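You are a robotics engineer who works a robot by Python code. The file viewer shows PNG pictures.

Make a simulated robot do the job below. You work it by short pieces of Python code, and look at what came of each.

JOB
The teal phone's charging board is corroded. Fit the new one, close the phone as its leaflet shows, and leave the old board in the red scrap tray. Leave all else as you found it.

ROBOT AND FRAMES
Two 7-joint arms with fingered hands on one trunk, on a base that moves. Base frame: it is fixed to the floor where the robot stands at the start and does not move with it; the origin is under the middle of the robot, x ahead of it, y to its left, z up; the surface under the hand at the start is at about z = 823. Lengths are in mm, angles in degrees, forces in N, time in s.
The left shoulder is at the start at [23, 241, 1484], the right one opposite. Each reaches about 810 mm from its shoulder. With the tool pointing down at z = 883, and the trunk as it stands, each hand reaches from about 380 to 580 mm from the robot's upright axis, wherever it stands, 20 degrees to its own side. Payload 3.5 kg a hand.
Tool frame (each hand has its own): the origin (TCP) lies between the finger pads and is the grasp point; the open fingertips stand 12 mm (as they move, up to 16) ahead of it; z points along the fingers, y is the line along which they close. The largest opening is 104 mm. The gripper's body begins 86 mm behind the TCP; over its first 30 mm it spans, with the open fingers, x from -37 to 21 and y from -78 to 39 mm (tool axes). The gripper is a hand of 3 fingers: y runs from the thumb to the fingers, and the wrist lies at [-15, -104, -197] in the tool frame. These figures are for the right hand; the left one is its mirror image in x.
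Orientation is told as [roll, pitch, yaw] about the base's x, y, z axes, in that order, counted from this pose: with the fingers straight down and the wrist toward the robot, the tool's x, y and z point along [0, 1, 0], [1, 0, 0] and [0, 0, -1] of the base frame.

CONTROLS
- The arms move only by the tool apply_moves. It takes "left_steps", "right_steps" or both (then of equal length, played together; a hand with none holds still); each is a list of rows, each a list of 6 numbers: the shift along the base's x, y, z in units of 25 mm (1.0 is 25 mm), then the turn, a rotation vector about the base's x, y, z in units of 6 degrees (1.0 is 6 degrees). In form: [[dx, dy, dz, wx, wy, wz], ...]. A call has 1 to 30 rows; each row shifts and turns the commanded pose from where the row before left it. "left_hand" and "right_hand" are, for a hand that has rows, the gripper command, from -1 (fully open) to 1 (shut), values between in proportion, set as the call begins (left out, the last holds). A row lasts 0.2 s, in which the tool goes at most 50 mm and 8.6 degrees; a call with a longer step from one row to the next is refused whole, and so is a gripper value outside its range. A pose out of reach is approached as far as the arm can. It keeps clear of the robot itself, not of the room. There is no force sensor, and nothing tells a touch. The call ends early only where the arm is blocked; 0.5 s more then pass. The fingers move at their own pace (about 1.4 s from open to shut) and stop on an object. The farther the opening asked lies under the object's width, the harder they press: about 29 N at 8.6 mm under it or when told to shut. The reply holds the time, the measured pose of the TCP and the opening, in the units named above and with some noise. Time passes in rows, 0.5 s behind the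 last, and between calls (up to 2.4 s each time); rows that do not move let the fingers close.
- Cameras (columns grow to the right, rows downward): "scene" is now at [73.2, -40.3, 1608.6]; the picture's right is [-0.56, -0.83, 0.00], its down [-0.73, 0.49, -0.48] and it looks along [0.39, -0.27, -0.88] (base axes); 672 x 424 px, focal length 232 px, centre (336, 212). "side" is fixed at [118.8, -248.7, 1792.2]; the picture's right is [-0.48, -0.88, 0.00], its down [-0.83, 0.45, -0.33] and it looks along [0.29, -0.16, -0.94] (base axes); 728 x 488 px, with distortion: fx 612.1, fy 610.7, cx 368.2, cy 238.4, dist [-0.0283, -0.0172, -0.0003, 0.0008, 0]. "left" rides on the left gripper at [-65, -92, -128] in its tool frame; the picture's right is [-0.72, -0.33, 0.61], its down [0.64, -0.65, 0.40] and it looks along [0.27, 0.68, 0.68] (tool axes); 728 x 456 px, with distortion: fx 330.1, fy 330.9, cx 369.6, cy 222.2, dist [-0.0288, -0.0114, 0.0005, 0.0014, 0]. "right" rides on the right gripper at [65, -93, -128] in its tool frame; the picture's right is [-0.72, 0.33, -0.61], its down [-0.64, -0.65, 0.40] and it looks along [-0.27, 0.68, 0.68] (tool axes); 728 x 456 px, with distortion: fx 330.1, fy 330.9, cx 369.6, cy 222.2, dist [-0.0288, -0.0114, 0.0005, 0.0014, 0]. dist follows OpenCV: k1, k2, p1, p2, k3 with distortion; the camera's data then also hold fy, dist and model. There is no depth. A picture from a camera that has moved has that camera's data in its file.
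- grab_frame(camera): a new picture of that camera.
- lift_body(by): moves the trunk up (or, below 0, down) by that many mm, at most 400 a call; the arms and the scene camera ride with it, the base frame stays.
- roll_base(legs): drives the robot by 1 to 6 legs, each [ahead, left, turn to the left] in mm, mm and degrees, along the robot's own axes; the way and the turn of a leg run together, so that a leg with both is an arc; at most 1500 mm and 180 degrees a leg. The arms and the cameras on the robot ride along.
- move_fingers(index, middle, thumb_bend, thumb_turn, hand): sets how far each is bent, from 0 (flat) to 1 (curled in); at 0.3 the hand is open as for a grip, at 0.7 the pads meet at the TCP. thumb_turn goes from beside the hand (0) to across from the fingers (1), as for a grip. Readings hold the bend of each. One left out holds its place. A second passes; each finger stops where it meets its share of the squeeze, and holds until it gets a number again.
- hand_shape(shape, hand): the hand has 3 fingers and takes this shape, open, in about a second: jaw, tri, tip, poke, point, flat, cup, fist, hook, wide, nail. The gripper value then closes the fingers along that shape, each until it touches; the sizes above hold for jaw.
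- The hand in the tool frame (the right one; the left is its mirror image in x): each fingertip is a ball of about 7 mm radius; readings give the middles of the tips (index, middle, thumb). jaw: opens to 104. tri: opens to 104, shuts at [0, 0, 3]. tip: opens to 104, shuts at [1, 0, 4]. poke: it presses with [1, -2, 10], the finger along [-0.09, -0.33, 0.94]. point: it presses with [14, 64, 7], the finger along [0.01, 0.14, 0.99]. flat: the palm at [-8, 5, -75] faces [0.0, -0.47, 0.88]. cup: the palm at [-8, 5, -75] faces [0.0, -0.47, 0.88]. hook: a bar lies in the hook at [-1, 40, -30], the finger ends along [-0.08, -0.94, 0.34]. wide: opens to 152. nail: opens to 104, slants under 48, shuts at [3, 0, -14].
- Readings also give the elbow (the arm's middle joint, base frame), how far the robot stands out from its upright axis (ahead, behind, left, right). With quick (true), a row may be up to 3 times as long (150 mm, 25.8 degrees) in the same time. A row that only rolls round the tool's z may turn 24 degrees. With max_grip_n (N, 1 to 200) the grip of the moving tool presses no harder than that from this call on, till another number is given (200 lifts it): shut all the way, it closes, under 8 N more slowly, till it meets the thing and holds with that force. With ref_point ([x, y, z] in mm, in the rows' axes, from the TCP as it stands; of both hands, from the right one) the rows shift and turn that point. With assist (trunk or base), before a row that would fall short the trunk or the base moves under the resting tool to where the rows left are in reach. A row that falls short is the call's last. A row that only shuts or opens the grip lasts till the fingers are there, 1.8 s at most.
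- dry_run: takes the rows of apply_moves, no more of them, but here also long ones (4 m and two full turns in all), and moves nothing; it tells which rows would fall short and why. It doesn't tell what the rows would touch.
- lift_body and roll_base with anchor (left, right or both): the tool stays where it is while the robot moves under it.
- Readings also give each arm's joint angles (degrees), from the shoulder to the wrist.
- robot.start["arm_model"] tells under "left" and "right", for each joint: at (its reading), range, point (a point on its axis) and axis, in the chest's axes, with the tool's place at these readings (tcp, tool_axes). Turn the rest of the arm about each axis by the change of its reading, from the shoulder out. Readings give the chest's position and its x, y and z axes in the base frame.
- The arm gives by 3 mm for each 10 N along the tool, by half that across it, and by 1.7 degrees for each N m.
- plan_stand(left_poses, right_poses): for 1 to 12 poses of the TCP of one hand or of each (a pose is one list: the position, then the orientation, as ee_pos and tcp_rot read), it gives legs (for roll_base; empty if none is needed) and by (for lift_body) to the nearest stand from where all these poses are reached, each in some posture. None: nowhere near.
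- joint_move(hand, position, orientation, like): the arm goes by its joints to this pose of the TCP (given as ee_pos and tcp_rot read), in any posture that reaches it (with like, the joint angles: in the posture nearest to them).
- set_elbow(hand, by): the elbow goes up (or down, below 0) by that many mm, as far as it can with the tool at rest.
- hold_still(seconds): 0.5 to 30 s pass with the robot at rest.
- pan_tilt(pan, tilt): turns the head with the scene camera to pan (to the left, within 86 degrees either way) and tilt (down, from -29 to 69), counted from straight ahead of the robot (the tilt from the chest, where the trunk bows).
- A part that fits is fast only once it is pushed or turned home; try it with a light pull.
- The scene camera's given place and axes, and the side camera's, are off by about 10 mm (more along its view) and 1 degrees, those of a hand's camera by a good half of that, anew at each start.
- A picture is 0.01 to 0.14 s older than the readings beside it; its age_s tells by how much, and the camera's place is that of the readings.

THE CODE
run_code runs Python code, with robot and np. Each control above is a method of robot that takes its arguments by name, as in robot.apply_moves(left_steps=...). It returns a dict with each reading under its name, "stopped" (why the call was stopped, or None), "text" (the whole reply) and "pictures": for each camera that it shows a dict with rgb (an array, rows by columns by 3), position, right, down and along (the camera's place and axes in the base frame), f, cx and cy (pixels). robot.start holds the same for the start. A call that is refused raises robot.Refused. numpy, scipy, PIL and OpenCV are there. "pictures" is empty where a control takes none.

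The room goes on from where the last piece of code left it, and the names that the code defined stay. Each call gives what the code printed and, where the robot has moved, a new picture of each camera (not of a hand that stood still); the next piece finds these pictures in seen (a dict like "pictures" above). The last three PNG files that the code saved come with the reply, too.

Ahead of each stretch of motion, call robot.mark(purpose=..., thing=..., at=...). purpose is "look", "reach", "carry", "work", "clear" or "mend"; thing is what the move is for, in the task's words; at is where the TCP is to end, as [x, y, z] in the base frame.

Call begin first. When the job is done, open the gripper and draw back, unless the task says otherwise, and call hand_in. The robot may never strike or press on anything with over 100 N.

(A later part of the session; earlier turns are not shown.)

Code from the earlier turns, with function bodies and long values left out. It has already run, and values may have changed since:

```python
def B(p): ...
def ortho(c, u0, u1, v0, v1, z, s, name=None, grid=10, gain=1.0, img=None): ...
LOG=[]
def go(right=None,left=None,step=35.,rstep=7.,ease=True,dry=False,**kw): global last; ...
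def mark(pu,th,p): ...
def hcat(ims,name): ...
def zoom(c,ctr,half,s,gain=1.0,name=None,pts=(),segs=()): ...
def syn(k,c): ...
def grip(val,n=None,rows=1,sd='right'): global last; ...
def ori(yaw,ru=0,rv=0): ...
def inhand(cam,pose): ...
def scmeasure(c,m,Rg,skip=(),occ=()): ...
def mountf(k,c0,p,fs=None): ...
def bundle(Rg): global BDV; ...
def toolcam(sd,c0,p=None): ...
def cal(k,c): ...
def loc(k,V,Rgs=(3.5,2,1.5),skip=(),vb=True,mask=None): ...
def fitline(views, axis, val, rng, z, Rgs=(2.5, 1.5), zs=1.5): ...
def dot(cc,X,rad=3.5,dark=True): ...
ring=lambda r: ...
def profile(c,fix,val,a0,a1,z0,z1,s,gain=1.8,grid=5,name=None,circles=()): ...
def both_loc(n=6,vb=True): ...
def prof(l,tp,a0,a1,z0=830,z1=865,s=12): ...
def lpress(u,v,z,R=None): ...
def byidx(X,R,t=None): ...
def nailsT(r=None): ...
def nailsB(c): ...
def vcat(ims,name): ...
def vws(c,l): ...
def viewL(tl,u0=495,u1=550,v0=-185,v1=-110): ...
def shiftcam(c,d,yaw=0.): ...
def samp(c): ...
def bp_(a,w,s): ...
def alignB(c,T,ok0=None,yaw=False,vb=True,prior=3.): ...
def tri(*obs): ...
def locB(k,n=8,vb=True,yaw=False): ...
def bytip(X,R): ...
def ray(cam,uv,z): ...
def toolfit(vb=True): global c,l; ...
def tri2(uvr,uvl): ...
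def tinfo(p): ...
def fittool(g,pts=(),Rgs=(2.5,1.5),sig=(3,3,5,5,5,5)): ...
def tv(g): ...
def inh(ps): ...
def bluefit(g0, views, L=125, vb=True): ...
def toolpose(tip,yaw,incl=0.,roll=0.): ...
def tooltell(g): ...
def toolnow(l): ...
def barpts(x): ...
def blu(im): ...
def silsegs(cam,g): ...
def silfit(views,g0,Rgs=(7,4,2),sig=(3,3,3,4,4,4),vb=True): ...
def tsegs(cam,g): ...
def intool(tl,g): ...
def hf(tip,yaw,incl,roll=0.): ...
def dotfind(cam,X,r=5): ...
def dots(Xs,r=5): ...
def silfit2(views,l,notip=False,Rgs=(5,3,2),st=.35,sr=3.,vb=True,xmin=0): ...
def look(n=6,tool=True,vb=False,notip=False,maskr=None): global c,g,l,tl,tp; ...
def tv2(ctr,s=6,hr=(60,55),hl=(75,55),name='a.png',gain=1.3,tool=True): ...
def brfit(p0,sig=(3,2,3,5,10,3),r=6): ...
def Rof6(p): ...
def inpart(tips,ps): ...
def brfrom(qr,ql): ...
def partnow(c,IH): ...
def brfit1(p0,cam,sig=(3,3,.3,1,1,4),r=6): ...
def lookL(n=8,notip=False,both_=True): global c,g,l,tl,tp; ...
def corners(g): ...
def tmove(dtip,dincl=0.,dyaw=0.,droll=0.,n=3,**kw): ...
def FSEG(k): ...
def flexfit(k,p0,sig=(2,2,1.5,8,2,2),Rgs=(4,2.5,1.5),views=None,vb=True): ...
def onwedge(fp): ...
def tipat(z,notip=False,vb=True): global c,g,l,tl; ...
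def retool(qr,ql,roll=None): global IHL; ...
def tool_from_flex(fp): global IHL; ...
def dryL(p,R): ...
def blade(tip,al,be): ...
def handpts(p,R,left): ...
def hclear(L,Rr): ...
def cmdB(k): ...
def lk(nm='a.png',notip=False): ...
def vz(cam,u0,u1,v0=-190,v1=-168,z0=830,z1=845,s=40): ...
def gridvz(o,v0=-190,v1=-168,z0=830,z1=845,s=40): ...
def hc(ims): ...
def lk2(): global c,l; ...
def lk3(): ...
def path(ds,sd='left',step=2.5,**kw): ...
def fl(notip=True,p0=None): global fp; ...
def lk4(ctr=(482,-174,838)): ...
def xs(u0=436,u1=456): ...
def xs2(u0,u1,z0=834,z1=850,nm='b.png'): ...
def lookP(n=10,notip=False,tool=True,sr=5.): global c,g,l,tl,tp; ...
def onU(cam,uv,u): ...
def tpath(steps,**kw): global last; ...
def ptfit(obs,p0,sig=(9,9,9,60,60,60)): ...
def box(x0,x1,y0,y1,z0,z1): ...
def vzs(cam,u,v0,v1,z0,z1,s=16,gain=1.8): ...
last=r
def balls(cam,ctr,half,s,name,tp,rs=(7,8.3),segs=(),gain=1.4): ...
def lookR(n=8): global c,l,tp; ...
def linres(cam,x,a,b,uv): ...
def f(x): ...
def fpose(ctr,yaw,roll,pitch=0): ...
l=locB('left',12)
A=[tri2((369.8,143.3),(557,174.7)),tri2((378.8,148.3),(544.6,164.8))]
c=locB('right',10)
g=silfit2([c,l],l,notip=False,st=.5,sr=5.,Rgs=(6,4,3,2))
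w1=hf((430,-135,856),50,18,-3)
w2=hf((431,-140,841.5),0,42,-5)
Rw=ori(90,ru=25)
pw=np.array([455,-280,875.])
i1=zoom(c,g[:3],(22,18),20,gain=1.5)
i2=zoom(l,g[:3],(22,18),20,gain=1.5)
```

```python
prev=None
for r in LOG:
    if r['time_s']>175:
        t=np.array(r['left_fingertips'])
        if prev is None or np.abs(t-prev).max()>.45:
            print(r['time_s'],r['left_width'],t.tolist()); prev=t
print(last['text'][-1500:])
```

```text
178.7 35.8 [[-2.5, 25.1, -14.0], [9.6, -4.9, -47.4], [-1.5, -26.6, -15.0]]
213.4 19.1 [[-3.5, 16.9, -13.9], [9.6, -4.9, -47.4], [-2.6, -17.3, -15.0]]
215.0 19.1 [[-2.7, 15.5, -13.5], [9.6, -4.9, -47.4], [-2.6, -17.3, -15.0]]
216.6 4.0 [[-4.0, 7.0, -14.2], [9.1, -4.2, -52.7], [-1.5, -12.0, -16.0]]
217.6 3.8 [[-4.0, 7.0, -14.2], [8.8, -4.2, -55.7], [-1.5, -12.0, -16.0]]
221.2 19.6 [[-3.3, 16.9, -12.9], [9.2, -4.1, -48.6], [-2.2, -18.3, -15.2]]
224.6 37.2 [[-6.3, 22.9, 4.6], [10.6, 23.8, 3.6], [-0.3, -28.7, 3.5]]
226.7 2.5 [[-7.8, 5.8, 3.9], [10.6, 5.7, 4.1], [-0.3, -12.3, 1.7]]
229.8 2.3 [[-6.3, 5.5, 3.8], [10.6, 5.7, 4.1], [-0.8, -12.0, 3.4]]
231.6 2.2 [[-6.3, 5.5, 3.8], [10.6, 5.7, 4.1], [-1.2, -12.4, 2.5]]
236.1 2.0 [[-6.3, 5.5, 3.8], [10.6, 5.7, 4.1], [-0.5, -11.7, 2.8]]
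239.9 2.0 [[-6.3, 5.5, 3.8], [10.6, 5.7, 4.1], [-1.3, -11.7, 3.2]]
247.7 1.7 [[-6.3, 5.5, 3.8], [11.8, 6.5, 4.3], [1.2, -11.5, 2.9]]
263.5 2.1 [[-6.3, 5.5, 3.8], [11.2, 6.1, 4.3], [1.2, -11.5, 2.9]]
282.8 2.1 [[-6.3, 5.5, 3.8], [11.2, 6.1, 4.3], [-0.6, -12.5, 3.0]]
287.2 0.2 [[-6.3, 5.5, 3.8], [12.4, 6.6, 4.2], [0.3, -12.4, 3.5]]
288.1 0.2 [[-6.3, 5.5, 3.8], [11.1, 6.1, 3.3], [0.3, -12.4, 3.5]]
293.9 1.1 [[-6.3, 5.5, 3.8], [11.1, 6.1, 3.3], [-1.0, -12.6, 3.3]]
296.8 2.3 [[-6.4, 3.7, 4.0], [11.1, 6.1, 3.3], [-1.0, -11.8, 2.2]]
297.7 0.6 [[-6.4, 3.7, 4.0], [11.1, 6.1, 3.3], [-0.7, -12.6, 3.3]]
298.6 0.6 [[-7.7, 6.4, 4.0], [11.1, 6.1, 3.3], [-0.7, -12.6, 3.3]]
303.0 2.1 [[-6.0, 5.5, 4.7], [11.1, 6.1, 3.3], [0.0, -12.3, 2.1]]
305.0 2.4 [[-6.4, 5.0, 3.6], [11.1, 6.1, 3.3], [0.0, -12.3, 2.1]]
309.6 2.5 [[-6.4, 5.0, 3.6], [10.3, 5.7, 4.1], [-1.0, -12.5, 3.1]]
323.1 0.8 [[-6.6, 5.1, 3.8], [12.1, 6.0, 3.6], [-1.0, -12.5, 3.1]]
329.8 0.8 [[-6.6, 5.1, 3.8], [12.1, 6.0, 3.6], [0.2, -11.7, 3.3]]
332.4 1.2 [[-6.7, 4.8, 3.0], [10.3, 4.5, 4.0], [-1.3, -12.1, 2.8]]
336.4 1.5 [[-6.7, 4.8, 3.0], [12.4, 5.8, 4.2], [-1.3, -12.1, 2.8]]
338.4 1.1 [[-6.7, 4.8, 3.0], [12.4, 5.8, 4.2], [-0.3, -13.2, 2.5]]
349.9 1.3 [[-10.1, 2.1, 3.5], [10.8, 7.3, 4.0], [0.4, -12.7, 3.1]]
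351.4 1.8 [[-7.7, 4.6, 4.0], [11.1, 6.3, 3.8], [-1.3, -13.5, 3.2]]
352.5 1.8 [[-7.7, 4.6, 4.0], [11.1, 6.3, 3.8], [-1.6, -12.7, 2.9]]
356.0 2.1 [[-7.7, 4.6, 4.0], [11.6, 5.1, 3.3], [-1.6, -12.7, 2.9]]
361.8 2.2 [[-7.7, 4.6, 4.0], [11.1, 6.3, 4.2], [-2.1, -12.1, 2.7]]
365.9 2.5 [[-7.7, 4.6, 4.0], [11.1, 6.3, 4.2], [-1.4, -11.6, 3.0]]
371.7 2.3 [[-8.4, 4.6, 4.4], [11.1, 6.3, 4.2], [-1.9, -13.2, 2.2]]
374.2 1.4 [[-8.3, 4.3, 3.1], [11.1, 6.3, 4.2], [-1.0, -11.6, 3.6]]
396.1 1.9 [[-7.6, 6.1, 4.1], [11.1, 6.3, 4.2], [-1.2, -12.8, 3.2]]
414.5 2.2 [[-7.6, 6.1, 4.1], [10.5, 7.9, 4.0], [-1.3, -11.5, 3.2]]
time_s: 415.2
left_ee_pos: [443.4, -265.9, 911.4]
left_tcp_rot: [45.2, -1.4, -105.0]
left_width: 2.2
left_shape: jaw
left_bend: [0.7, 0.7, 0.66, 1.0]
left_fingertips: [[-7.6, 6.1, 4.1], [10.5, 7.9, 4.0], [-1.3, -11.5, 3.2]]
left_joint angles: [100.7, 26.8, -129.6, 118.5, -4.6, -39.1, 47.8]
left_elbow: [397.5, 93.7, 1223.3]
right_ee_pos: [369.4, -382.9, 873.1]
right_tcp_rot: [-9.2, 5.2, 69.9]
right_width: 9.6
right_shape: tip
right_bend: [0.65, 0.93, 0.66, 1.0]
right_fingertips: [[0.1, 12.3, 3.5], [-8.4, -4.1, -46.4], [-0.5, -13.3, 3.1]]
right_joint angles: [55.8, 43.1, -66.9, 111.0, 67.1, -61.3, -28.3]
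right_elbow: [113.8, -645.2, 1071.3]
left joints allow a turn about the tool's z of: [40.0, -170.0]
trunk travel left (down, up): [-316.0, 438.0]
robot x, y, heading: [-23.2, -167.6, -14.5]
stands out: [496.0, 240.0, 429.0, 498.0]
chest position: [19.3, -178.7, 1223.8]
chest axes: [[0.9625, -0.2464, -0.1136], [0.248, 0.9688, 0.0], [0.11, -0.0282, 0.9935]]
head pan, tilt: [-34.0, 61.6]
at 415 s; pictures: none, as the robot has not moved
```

```python
A=[tri2((373.7,120.3),(550.5,168.4)),tri2((376.5,115.5),(562.2,178.3))]; print(A,corners(g))
IHL=inhand(l,g); syn('left',l)
p,R=hf((426.6,-141,834.6),0,42,-5)
mark('reach','old charging board',p)
go(left=[hf((429,-141,839),0,42,-5),(p,R)],step=3,rstep=2)
lookP(10,notip=False)
def seeT(half=(26,20),s=16,gain=1.6,nm='a.png',ctr=None):
    x=g[:3] if ctr is None else ctr
    hcat([zoom(c,x,half,s,gain=gain),zoom(l,x,half,s,gain=gain)],nm)
seeT()
```

```text
[(array([ 430.84, -139.45,  842.95]), [0.05, 0.05]), (array([ 430.8, -132.5,  843.2]), [0.05, 0.05])] [[ 431.19 -139.61  842.45]
 [ 431.   -132.54  843.08]]
left t 416.5 bench [ 490.96 -144.45  903.3 ] [ 45.8   -2.7  -88.48] w 2.1 tips [[-7.6, 6.1, 4.1], [9.4, 5.3, 3.8], [-2.3, -12.2, 2.9]] bend [0.7, 0.7, 0.66, 1.0] stop None []
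R [ 453.82 -279.72  876.77] idx [ 455.37 -267.87  872.22] th [ 453.59 -293.27  874.98] | L [ 490.99 -143.48  904.9 ] -cmd [-1.13  0.31 -0.59] model [ 425.47 -140.54  834.02]
sil n [54, 65] med 0.17 x [ 0.17  0.05  0.   -0.25  0.03  0.02] tool tip [ 425.38 -140.6   833.87] yaw -0.1 incl 42.0 roll -4.0
origin (336, 102) s 16; origin (531, 153) s 16;
at 417 s; pictures: scene, left, side, a.png
```

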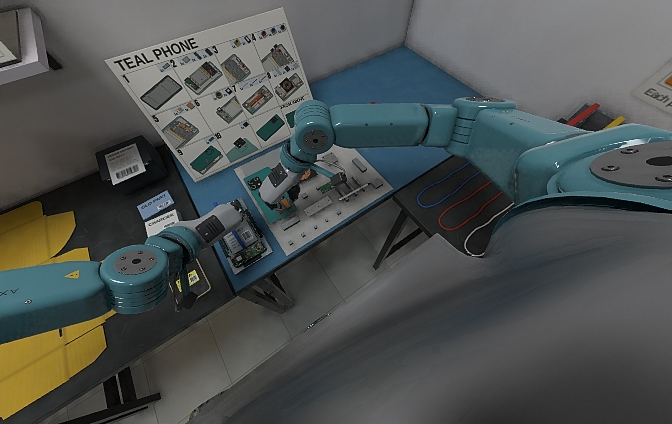

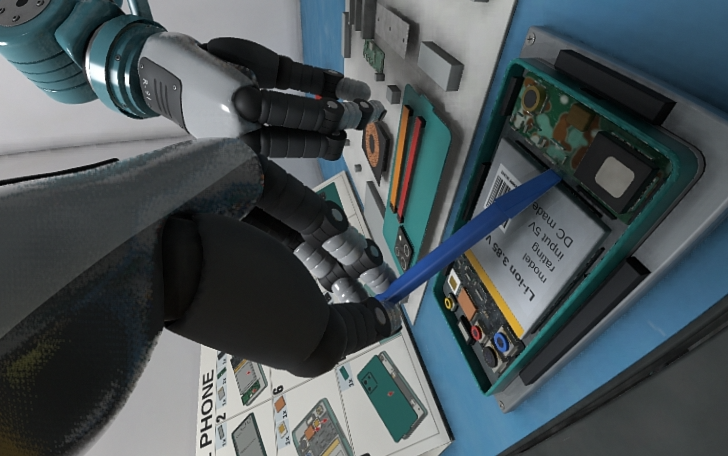

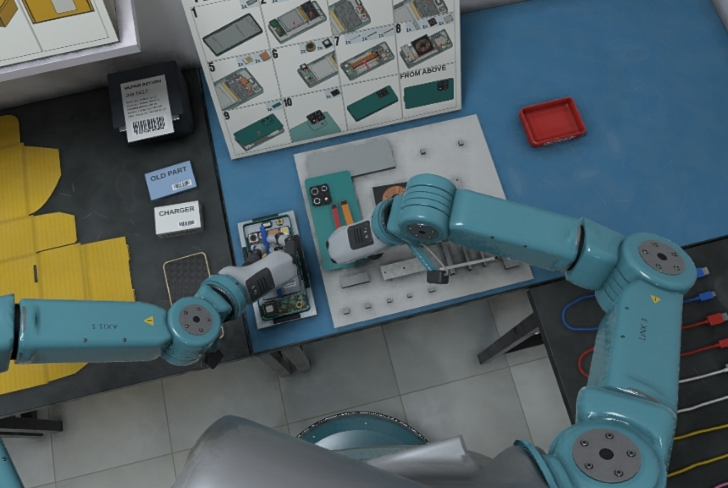

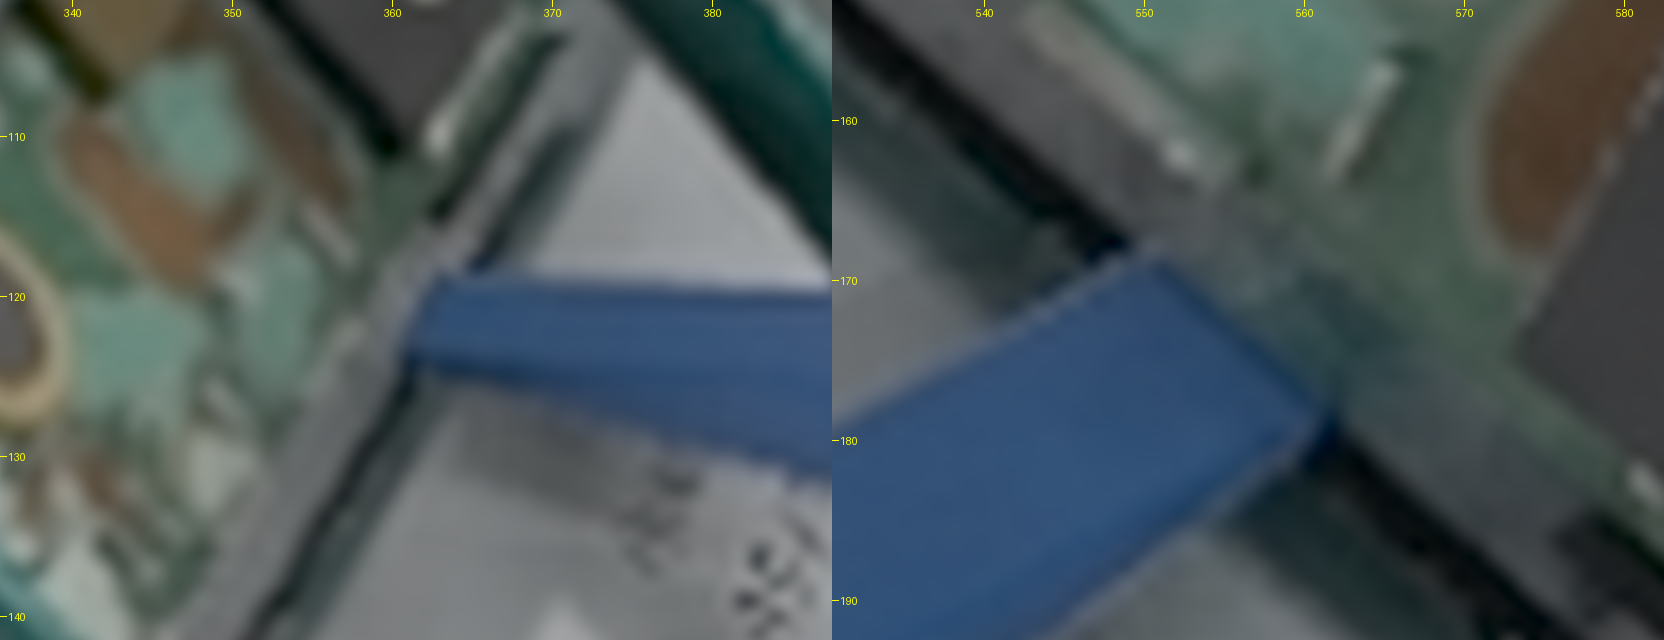

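```python
mark('work','old charging board',cmdB('left')[0]+[-3.3,0,-4.2])
tpath([((-0.6,0,-2.5),0,0,0,3),((-2.7,0,-1.7),0,0,0,4)])
lookP(10,notip=3)
seeT()
```

```text
left t 418.3 bench [ 489.33 -145.3   902.4 ] [ 45.9   -2.7  -88.48] w 1.4 tips [[-7.6, 6.1, 4.1], [9.4, 5.3, 3.8], [-2.3, -12.2, 2.9]] bend [0.7, 0.7, 0.67, 1.0] stop None []
R [ 455.46 -277.48  874.93] idx [ 457.01 -265.63  870.38] th [ 455.22 -291.02  873.14] | L [ 489.25 -144.74  902.53] -cmd [ 0.43 -0.95  1.24] model [ 423.86 -141.76  831.52]
sil n [49, 59] med 0.20 x [ 0.19 -0.02 -0.16  0.82 -0.02  1.29] tool tip [ 423.94 -143.9   831.18] yaw 1.6 incl 42.2 roll -2.4
origin (330, 103) s 16; origin (528, 150) s 16;
at 418 s; pictures: scene, side, a.png
```

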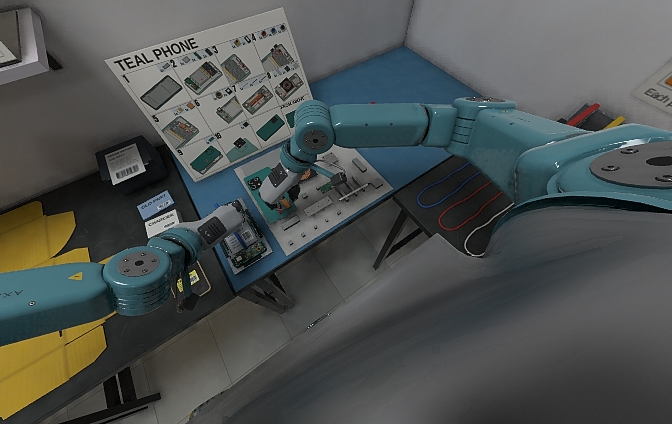

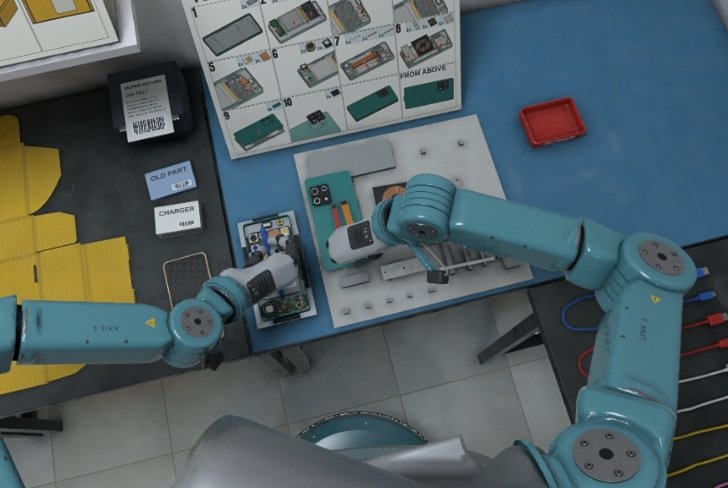

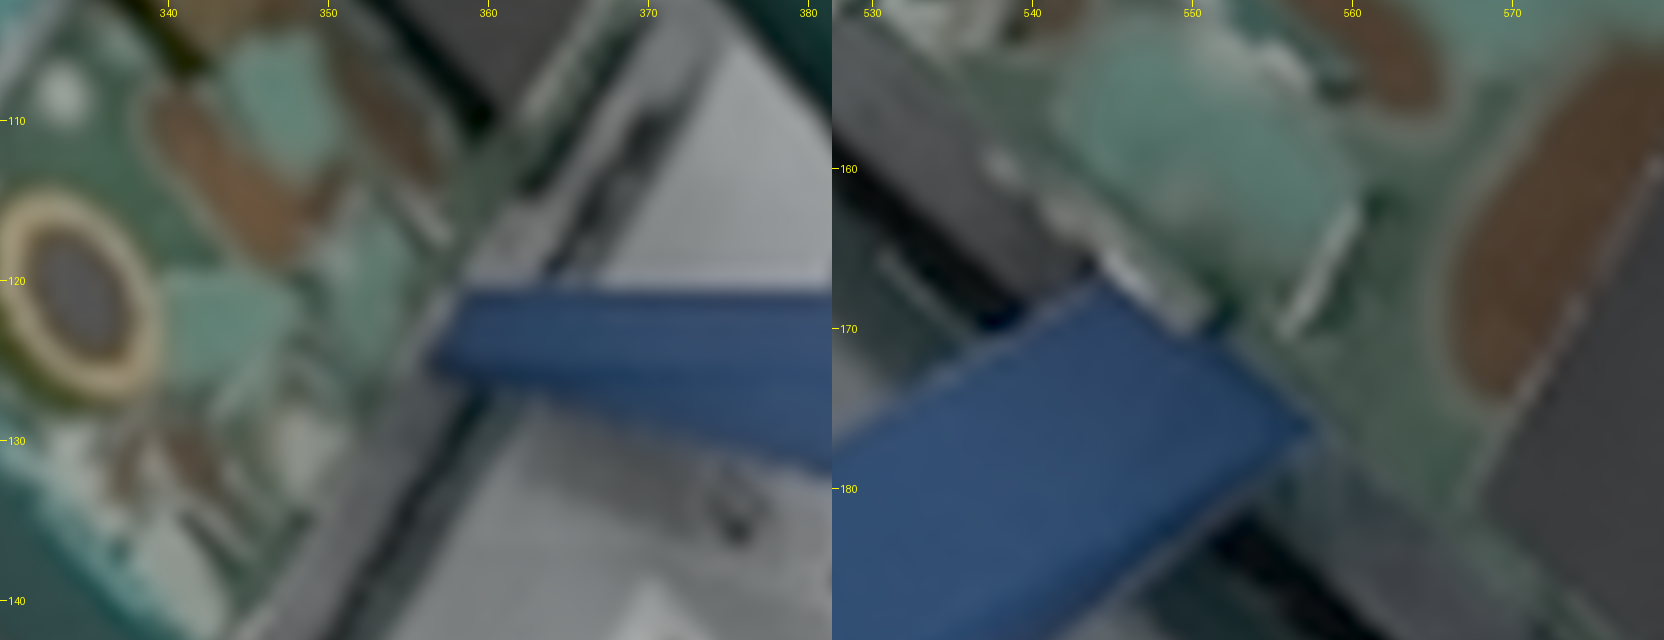

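```python
ortho(l,388,445,-190,-98,832.8,14,name='b.png',grid=5,gain=1.6)
ortho(c,388,445,-190,-98,832.8,14,name='a.png',grid=5,gain=1.6)
```

```text
at 418 s; pictures: b.png, a.png
```

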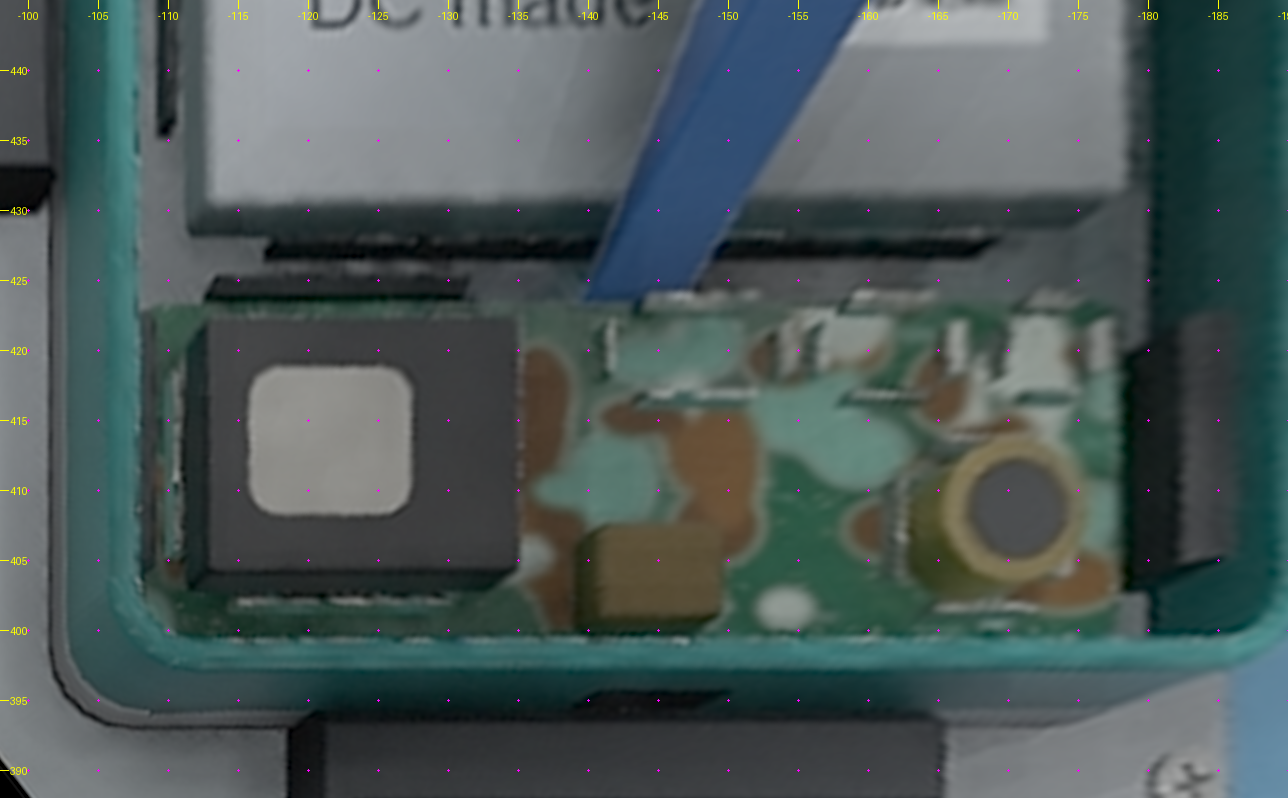

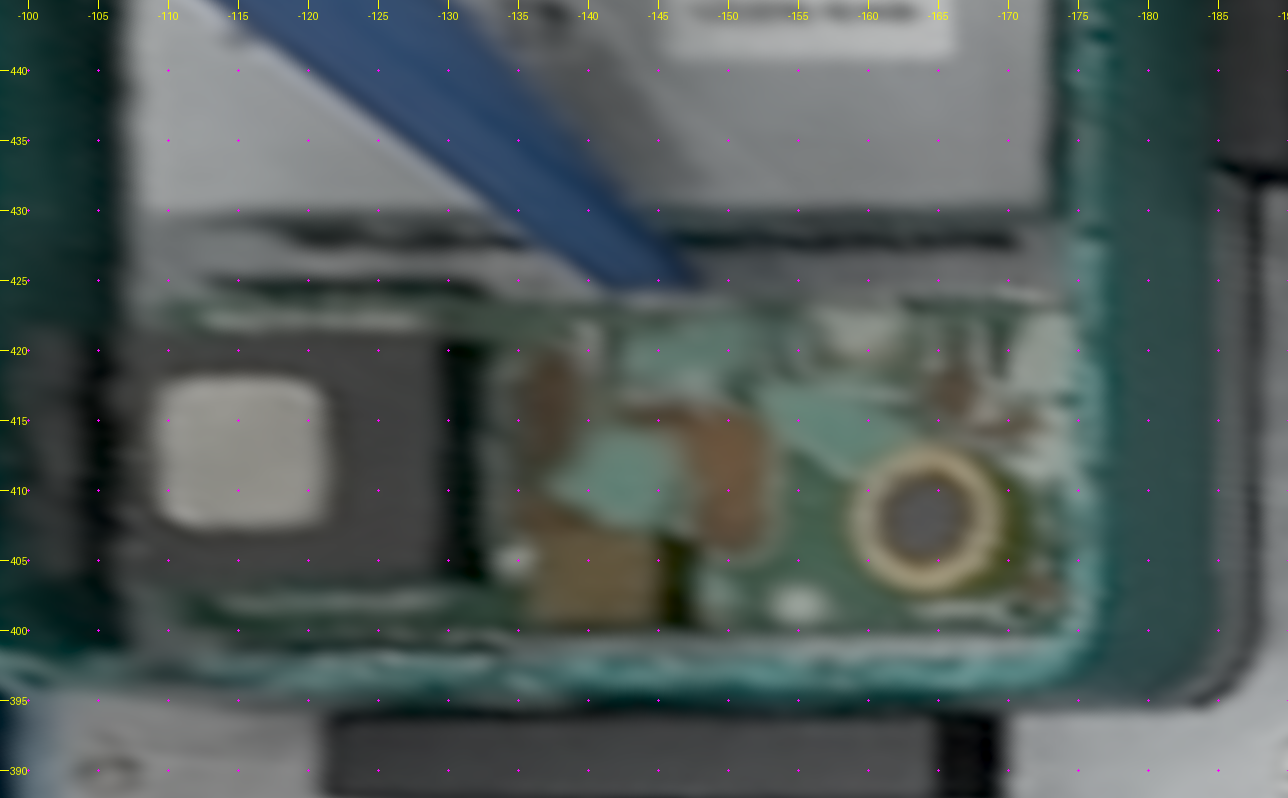

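```python
t0=l['tcp'].copy()
tpath([((-2.0,0.4,0.4),0,0,0,4)])
lookP(10,notip=3); print('moved',l['tcp']-t0)
def seeB(u0=395,u1=440,v0=-182,v1=-104,z=832.8,s=13):
    vcat([ortho(l,u0,u1,v0,v1,z,s,grid=5,gain=1.6),ortho(c,u0,u1,v0,v1,z,s,grid=5,gain=1.6)],'b.png')
seeB(); seeT()
```

```text
left t 419.4 bench [ 488.35 -143.18  900.9 ] [ 46.    -2.8  -88.48] w 1.5 tips [[-7.6, 6.1, 4.1], [9.4, 5.3, 3.8], [-2.3, -12.2, 2.9]] bend [0.7, 0.7, 0.67, 1.0] stop None []
R [ 454.73 -278.79  875.96] idx [ 456.28 -266.94  871.41] th [ 454.49 -292.34  874.18] | L [ 488.65 -143.09  902.44] -cmd [1.84 0.3  0.75] model [ 423.46 -140.1   831.25]
sil n [50, 58] med 0.20 x [-0.09 -0.22  0.01  0.82 -0.01  2.33] tool tip [ 423.77 -143.78  831.17] yaw 3.0 incl 42.4 roll -1.7
moved [-0.6   1.64 -0.09]
origin (330, 103) s 16; origin (524, 149) s 16;
at 419 s; pictures: scene, side, b.png, a.png
```

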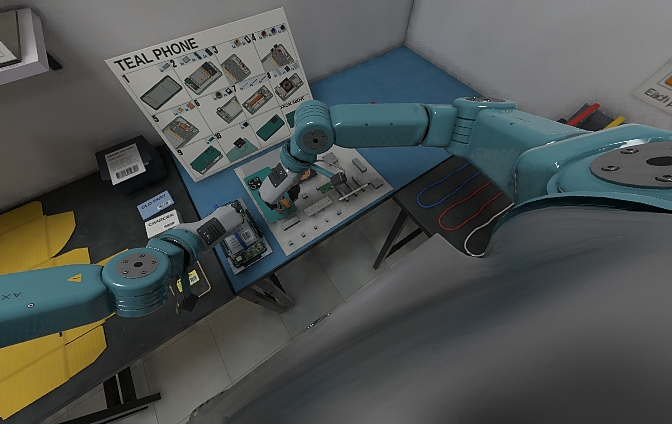

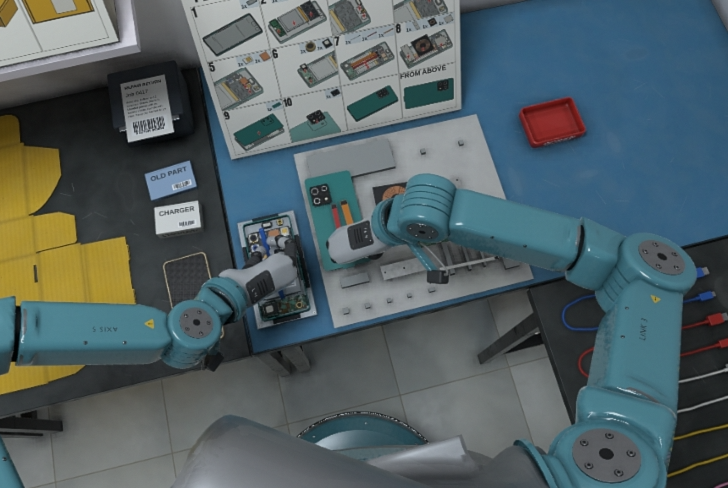

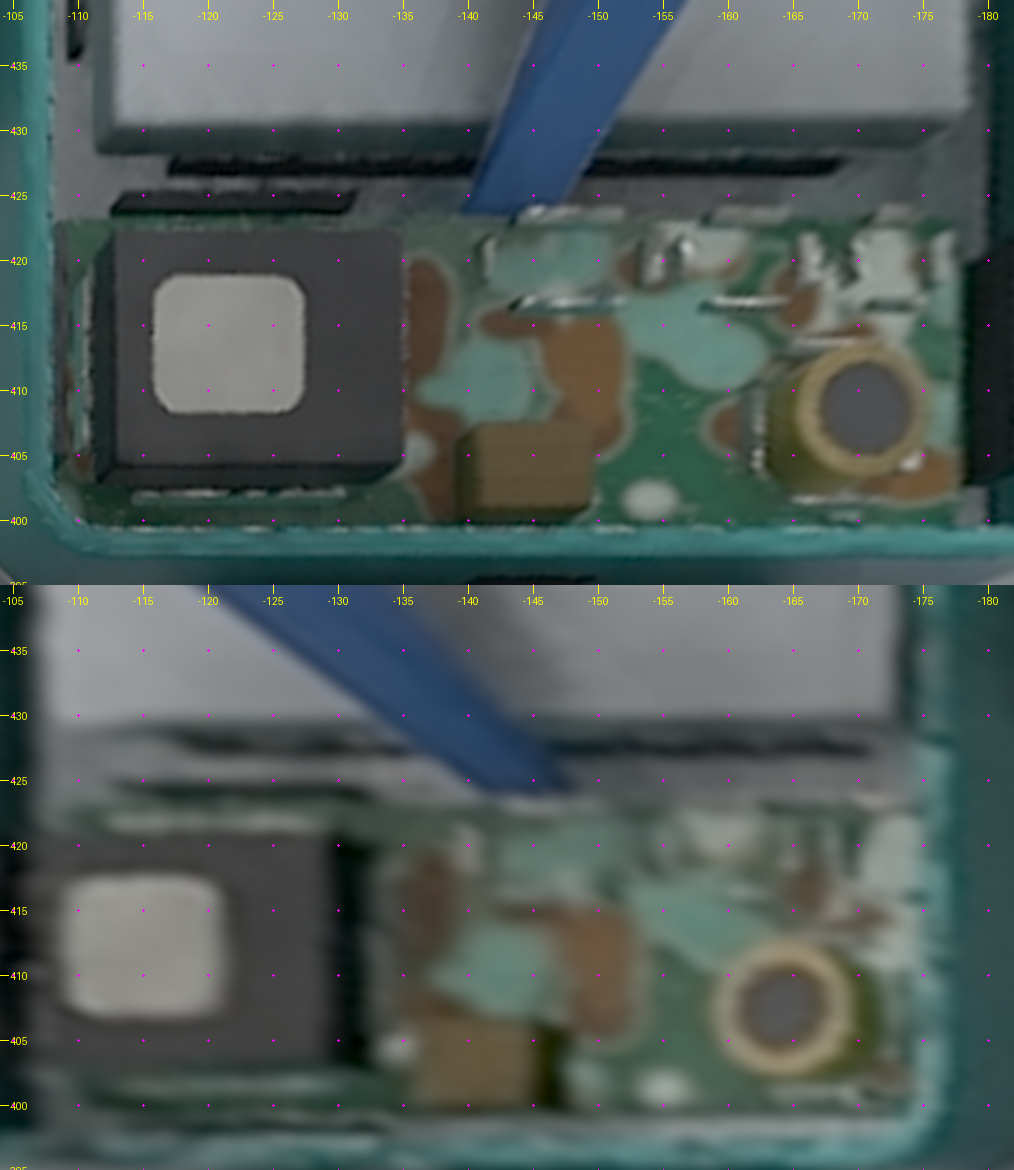

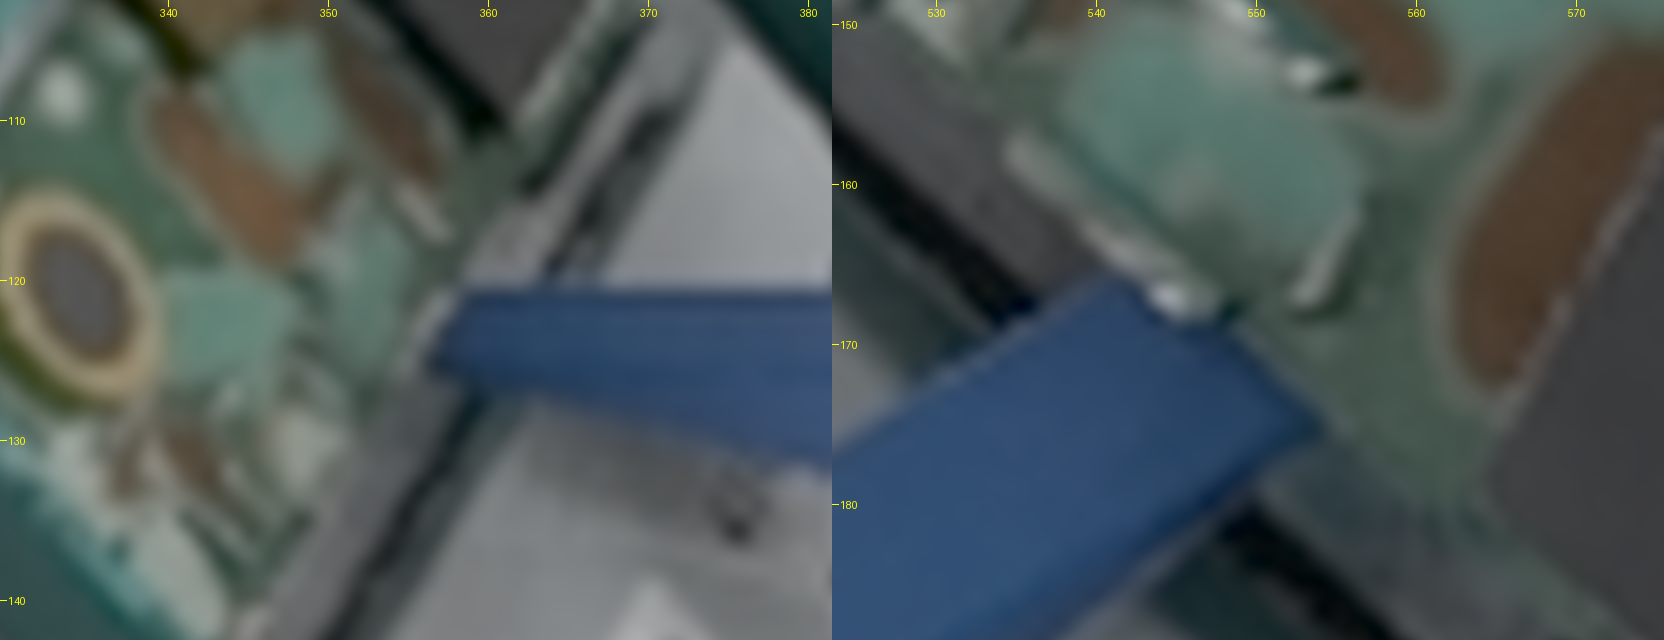

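```python
t0=l['tcp'].copy(); g0=g.copy()
tpath([((0,-1.5,0),-6.5,0,0,6)])
lookP(10,notip=3); print('moved',l['tcp']-t0,g[:3]-g0[:3])
seeB(); seeT()
```

```text
left t 420.9 bench [ 495.29 -146.72  894.  ] [ 39.6   -2.6  -88.28] w 1.5 tips [[-7.6, 6.1, 4.1], [9.4, 5.3, 3.8], [-1.6, -11.9, 3.1]] bend [0.7, 0.7, 0.67, 1.0] stop None []
R [ 455.2  -277.98  875.42] idx [ 456.75 -266.13  870.87] th [ 454.96 -291.53  873.64] | L [ 495.55 -145.24  895.3 ] -cmd [ 1.13 -0.35  1.48] model [ 422.52 -142.18  832.19]
sil n [48, 59] med 0.19 x [-0.11 -0.05 -0.35  0.71  0.06  0.98] tool tip [ 422.96 -143.75  831.79] yaw 1.0 incl 35.7 roll -3.1
moved [ 6.9  -2.15 -7.14] [-0.81  0.03  0.63]
origin (330, 102) s 16; origin (528, 152) s 16;
at 421 s; pictures: scene, left, side, b.png, a.png
```

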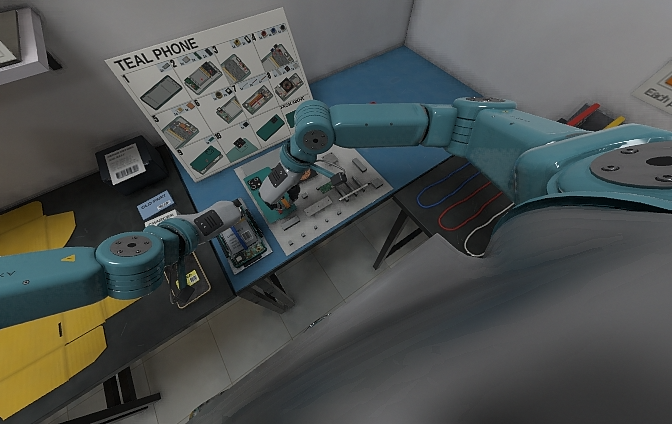

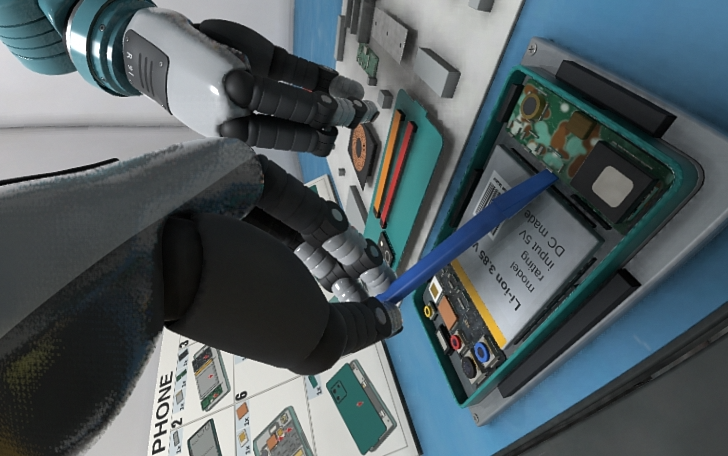

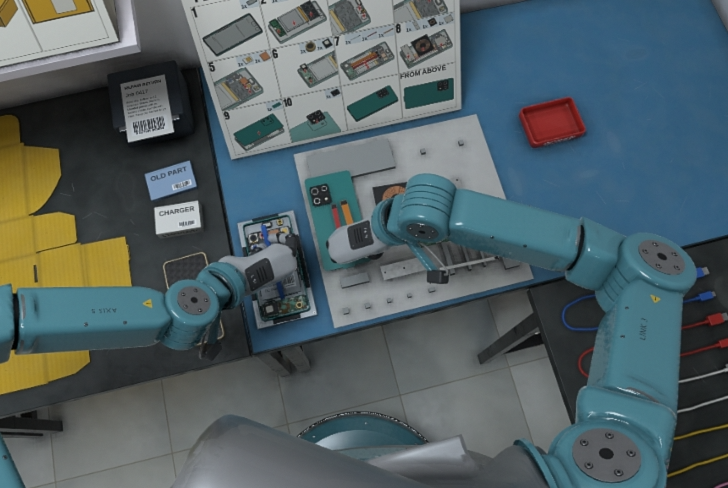

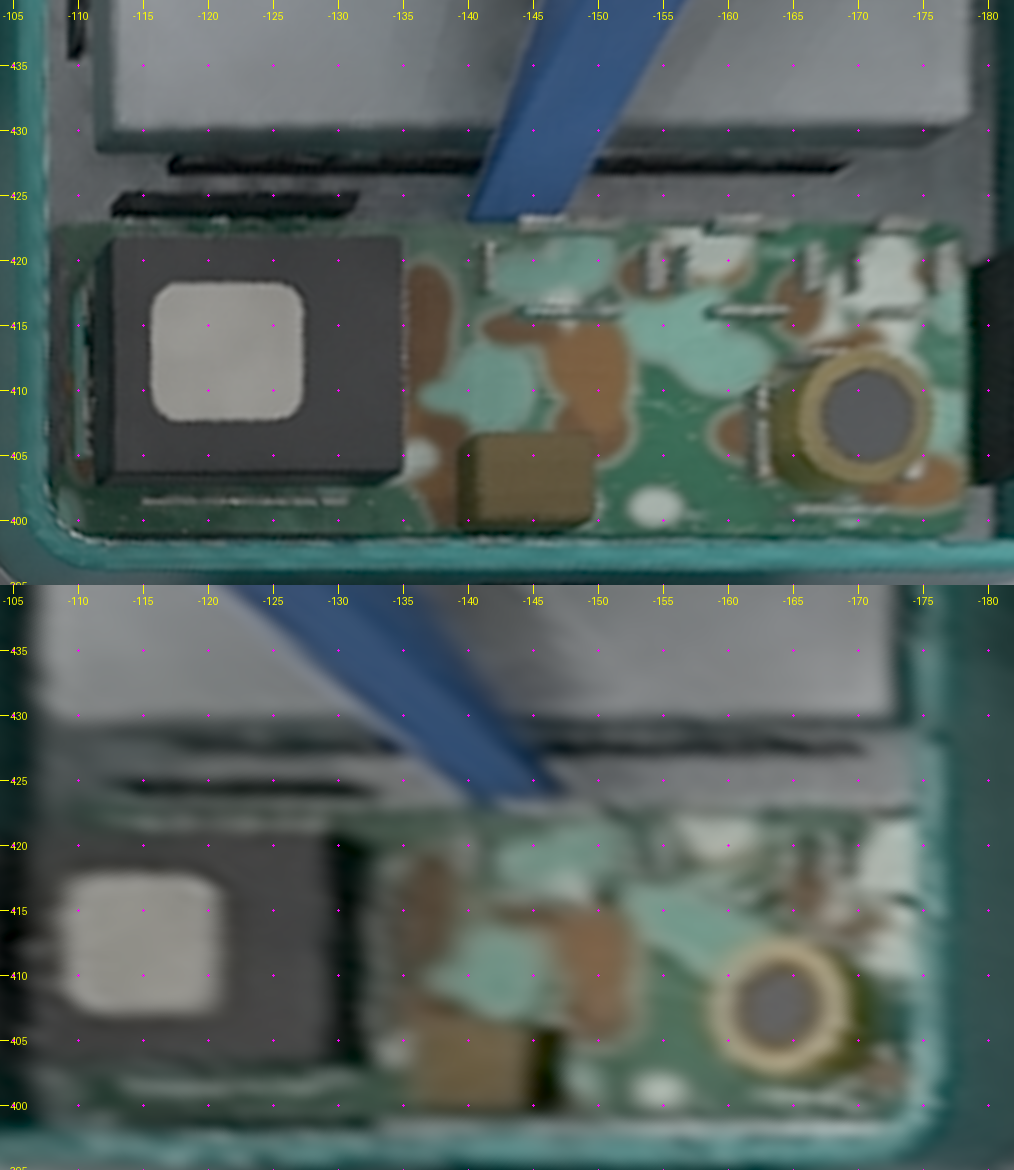

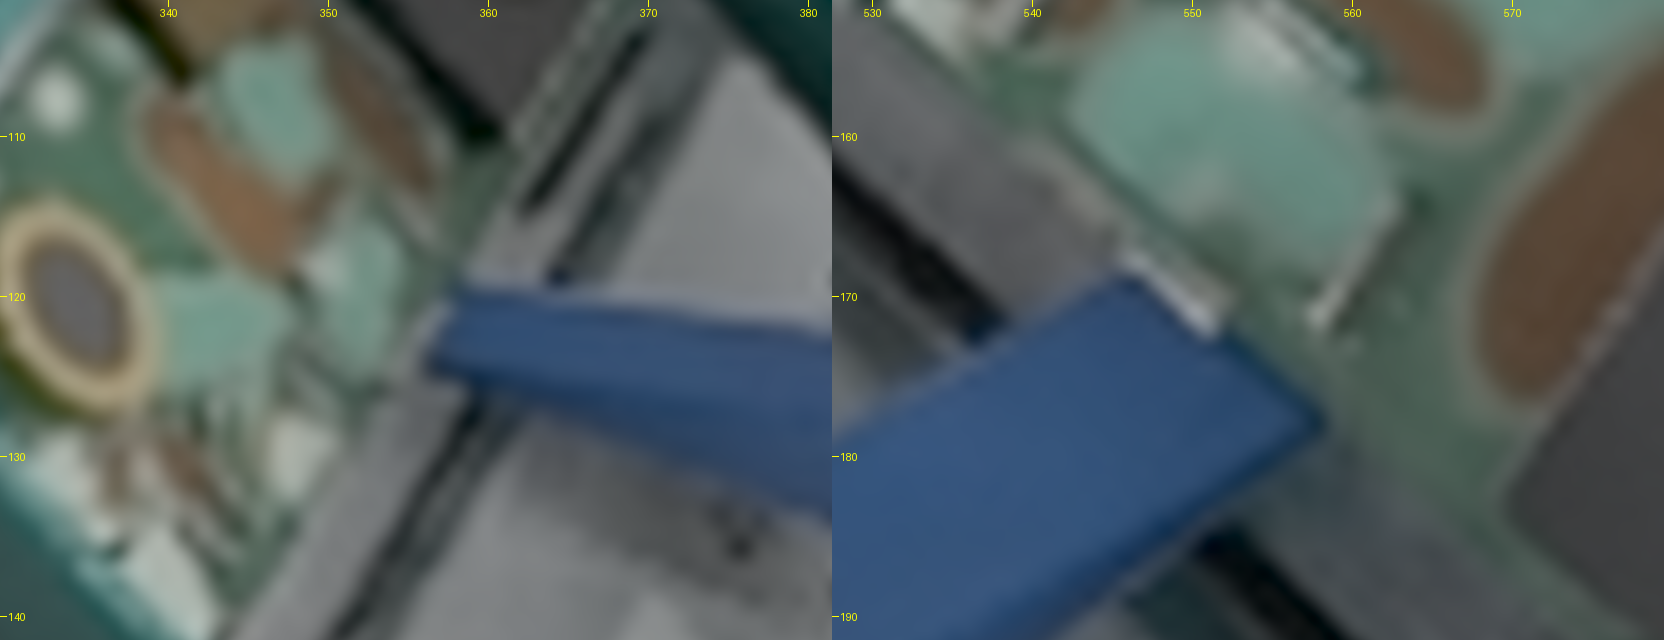

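```python
t0=l['tcp'].copy(); g0=g.copy()
tpath([((0.6,0,1.2),-8,0,0,8)])
lookP(10,notip=3); print('moved',l['tcp']-t0,g[:3]-g0[:3])
seeB(); seeT()
```

```text
left t 422.7 bench [ 503.66 -145.13  883.8 ] [ 31.4   -2.1  -87.78] w 1.5 tips [[-7.6, 6.1, 4.1], [9.4, 5.3, 3.8], [-1.9, -11.7, 2.8]] bend [0.7, 0.7, 0.67, 1.0] stop None []
R [ 455.9  -277.03  874.46] idx [ 457.45 -265.18  869.91] th [ 455.67 -290.58  872.68] | L [ 504.06 -145.05  884.33] -cmd [ 0.98 -0.15  0.1 ] model [ 422.91 -141.86  832.08]
sil n [46, 58] med 0.21 x [ 0.21  0.07 -0.48  0.57 -0.69  1.05] tool tip [ 422.46 -143.75  832.41] yaw 1.0 incl 26.9 roll -3.8
moved [  8.51   0.2  -10.97] [-0.49 -0.    0.62]
origin (330, 100) s 16; origin (527, 150) s 16;
at 423 s; pictures: scene, left, side, b.png, a.png
```

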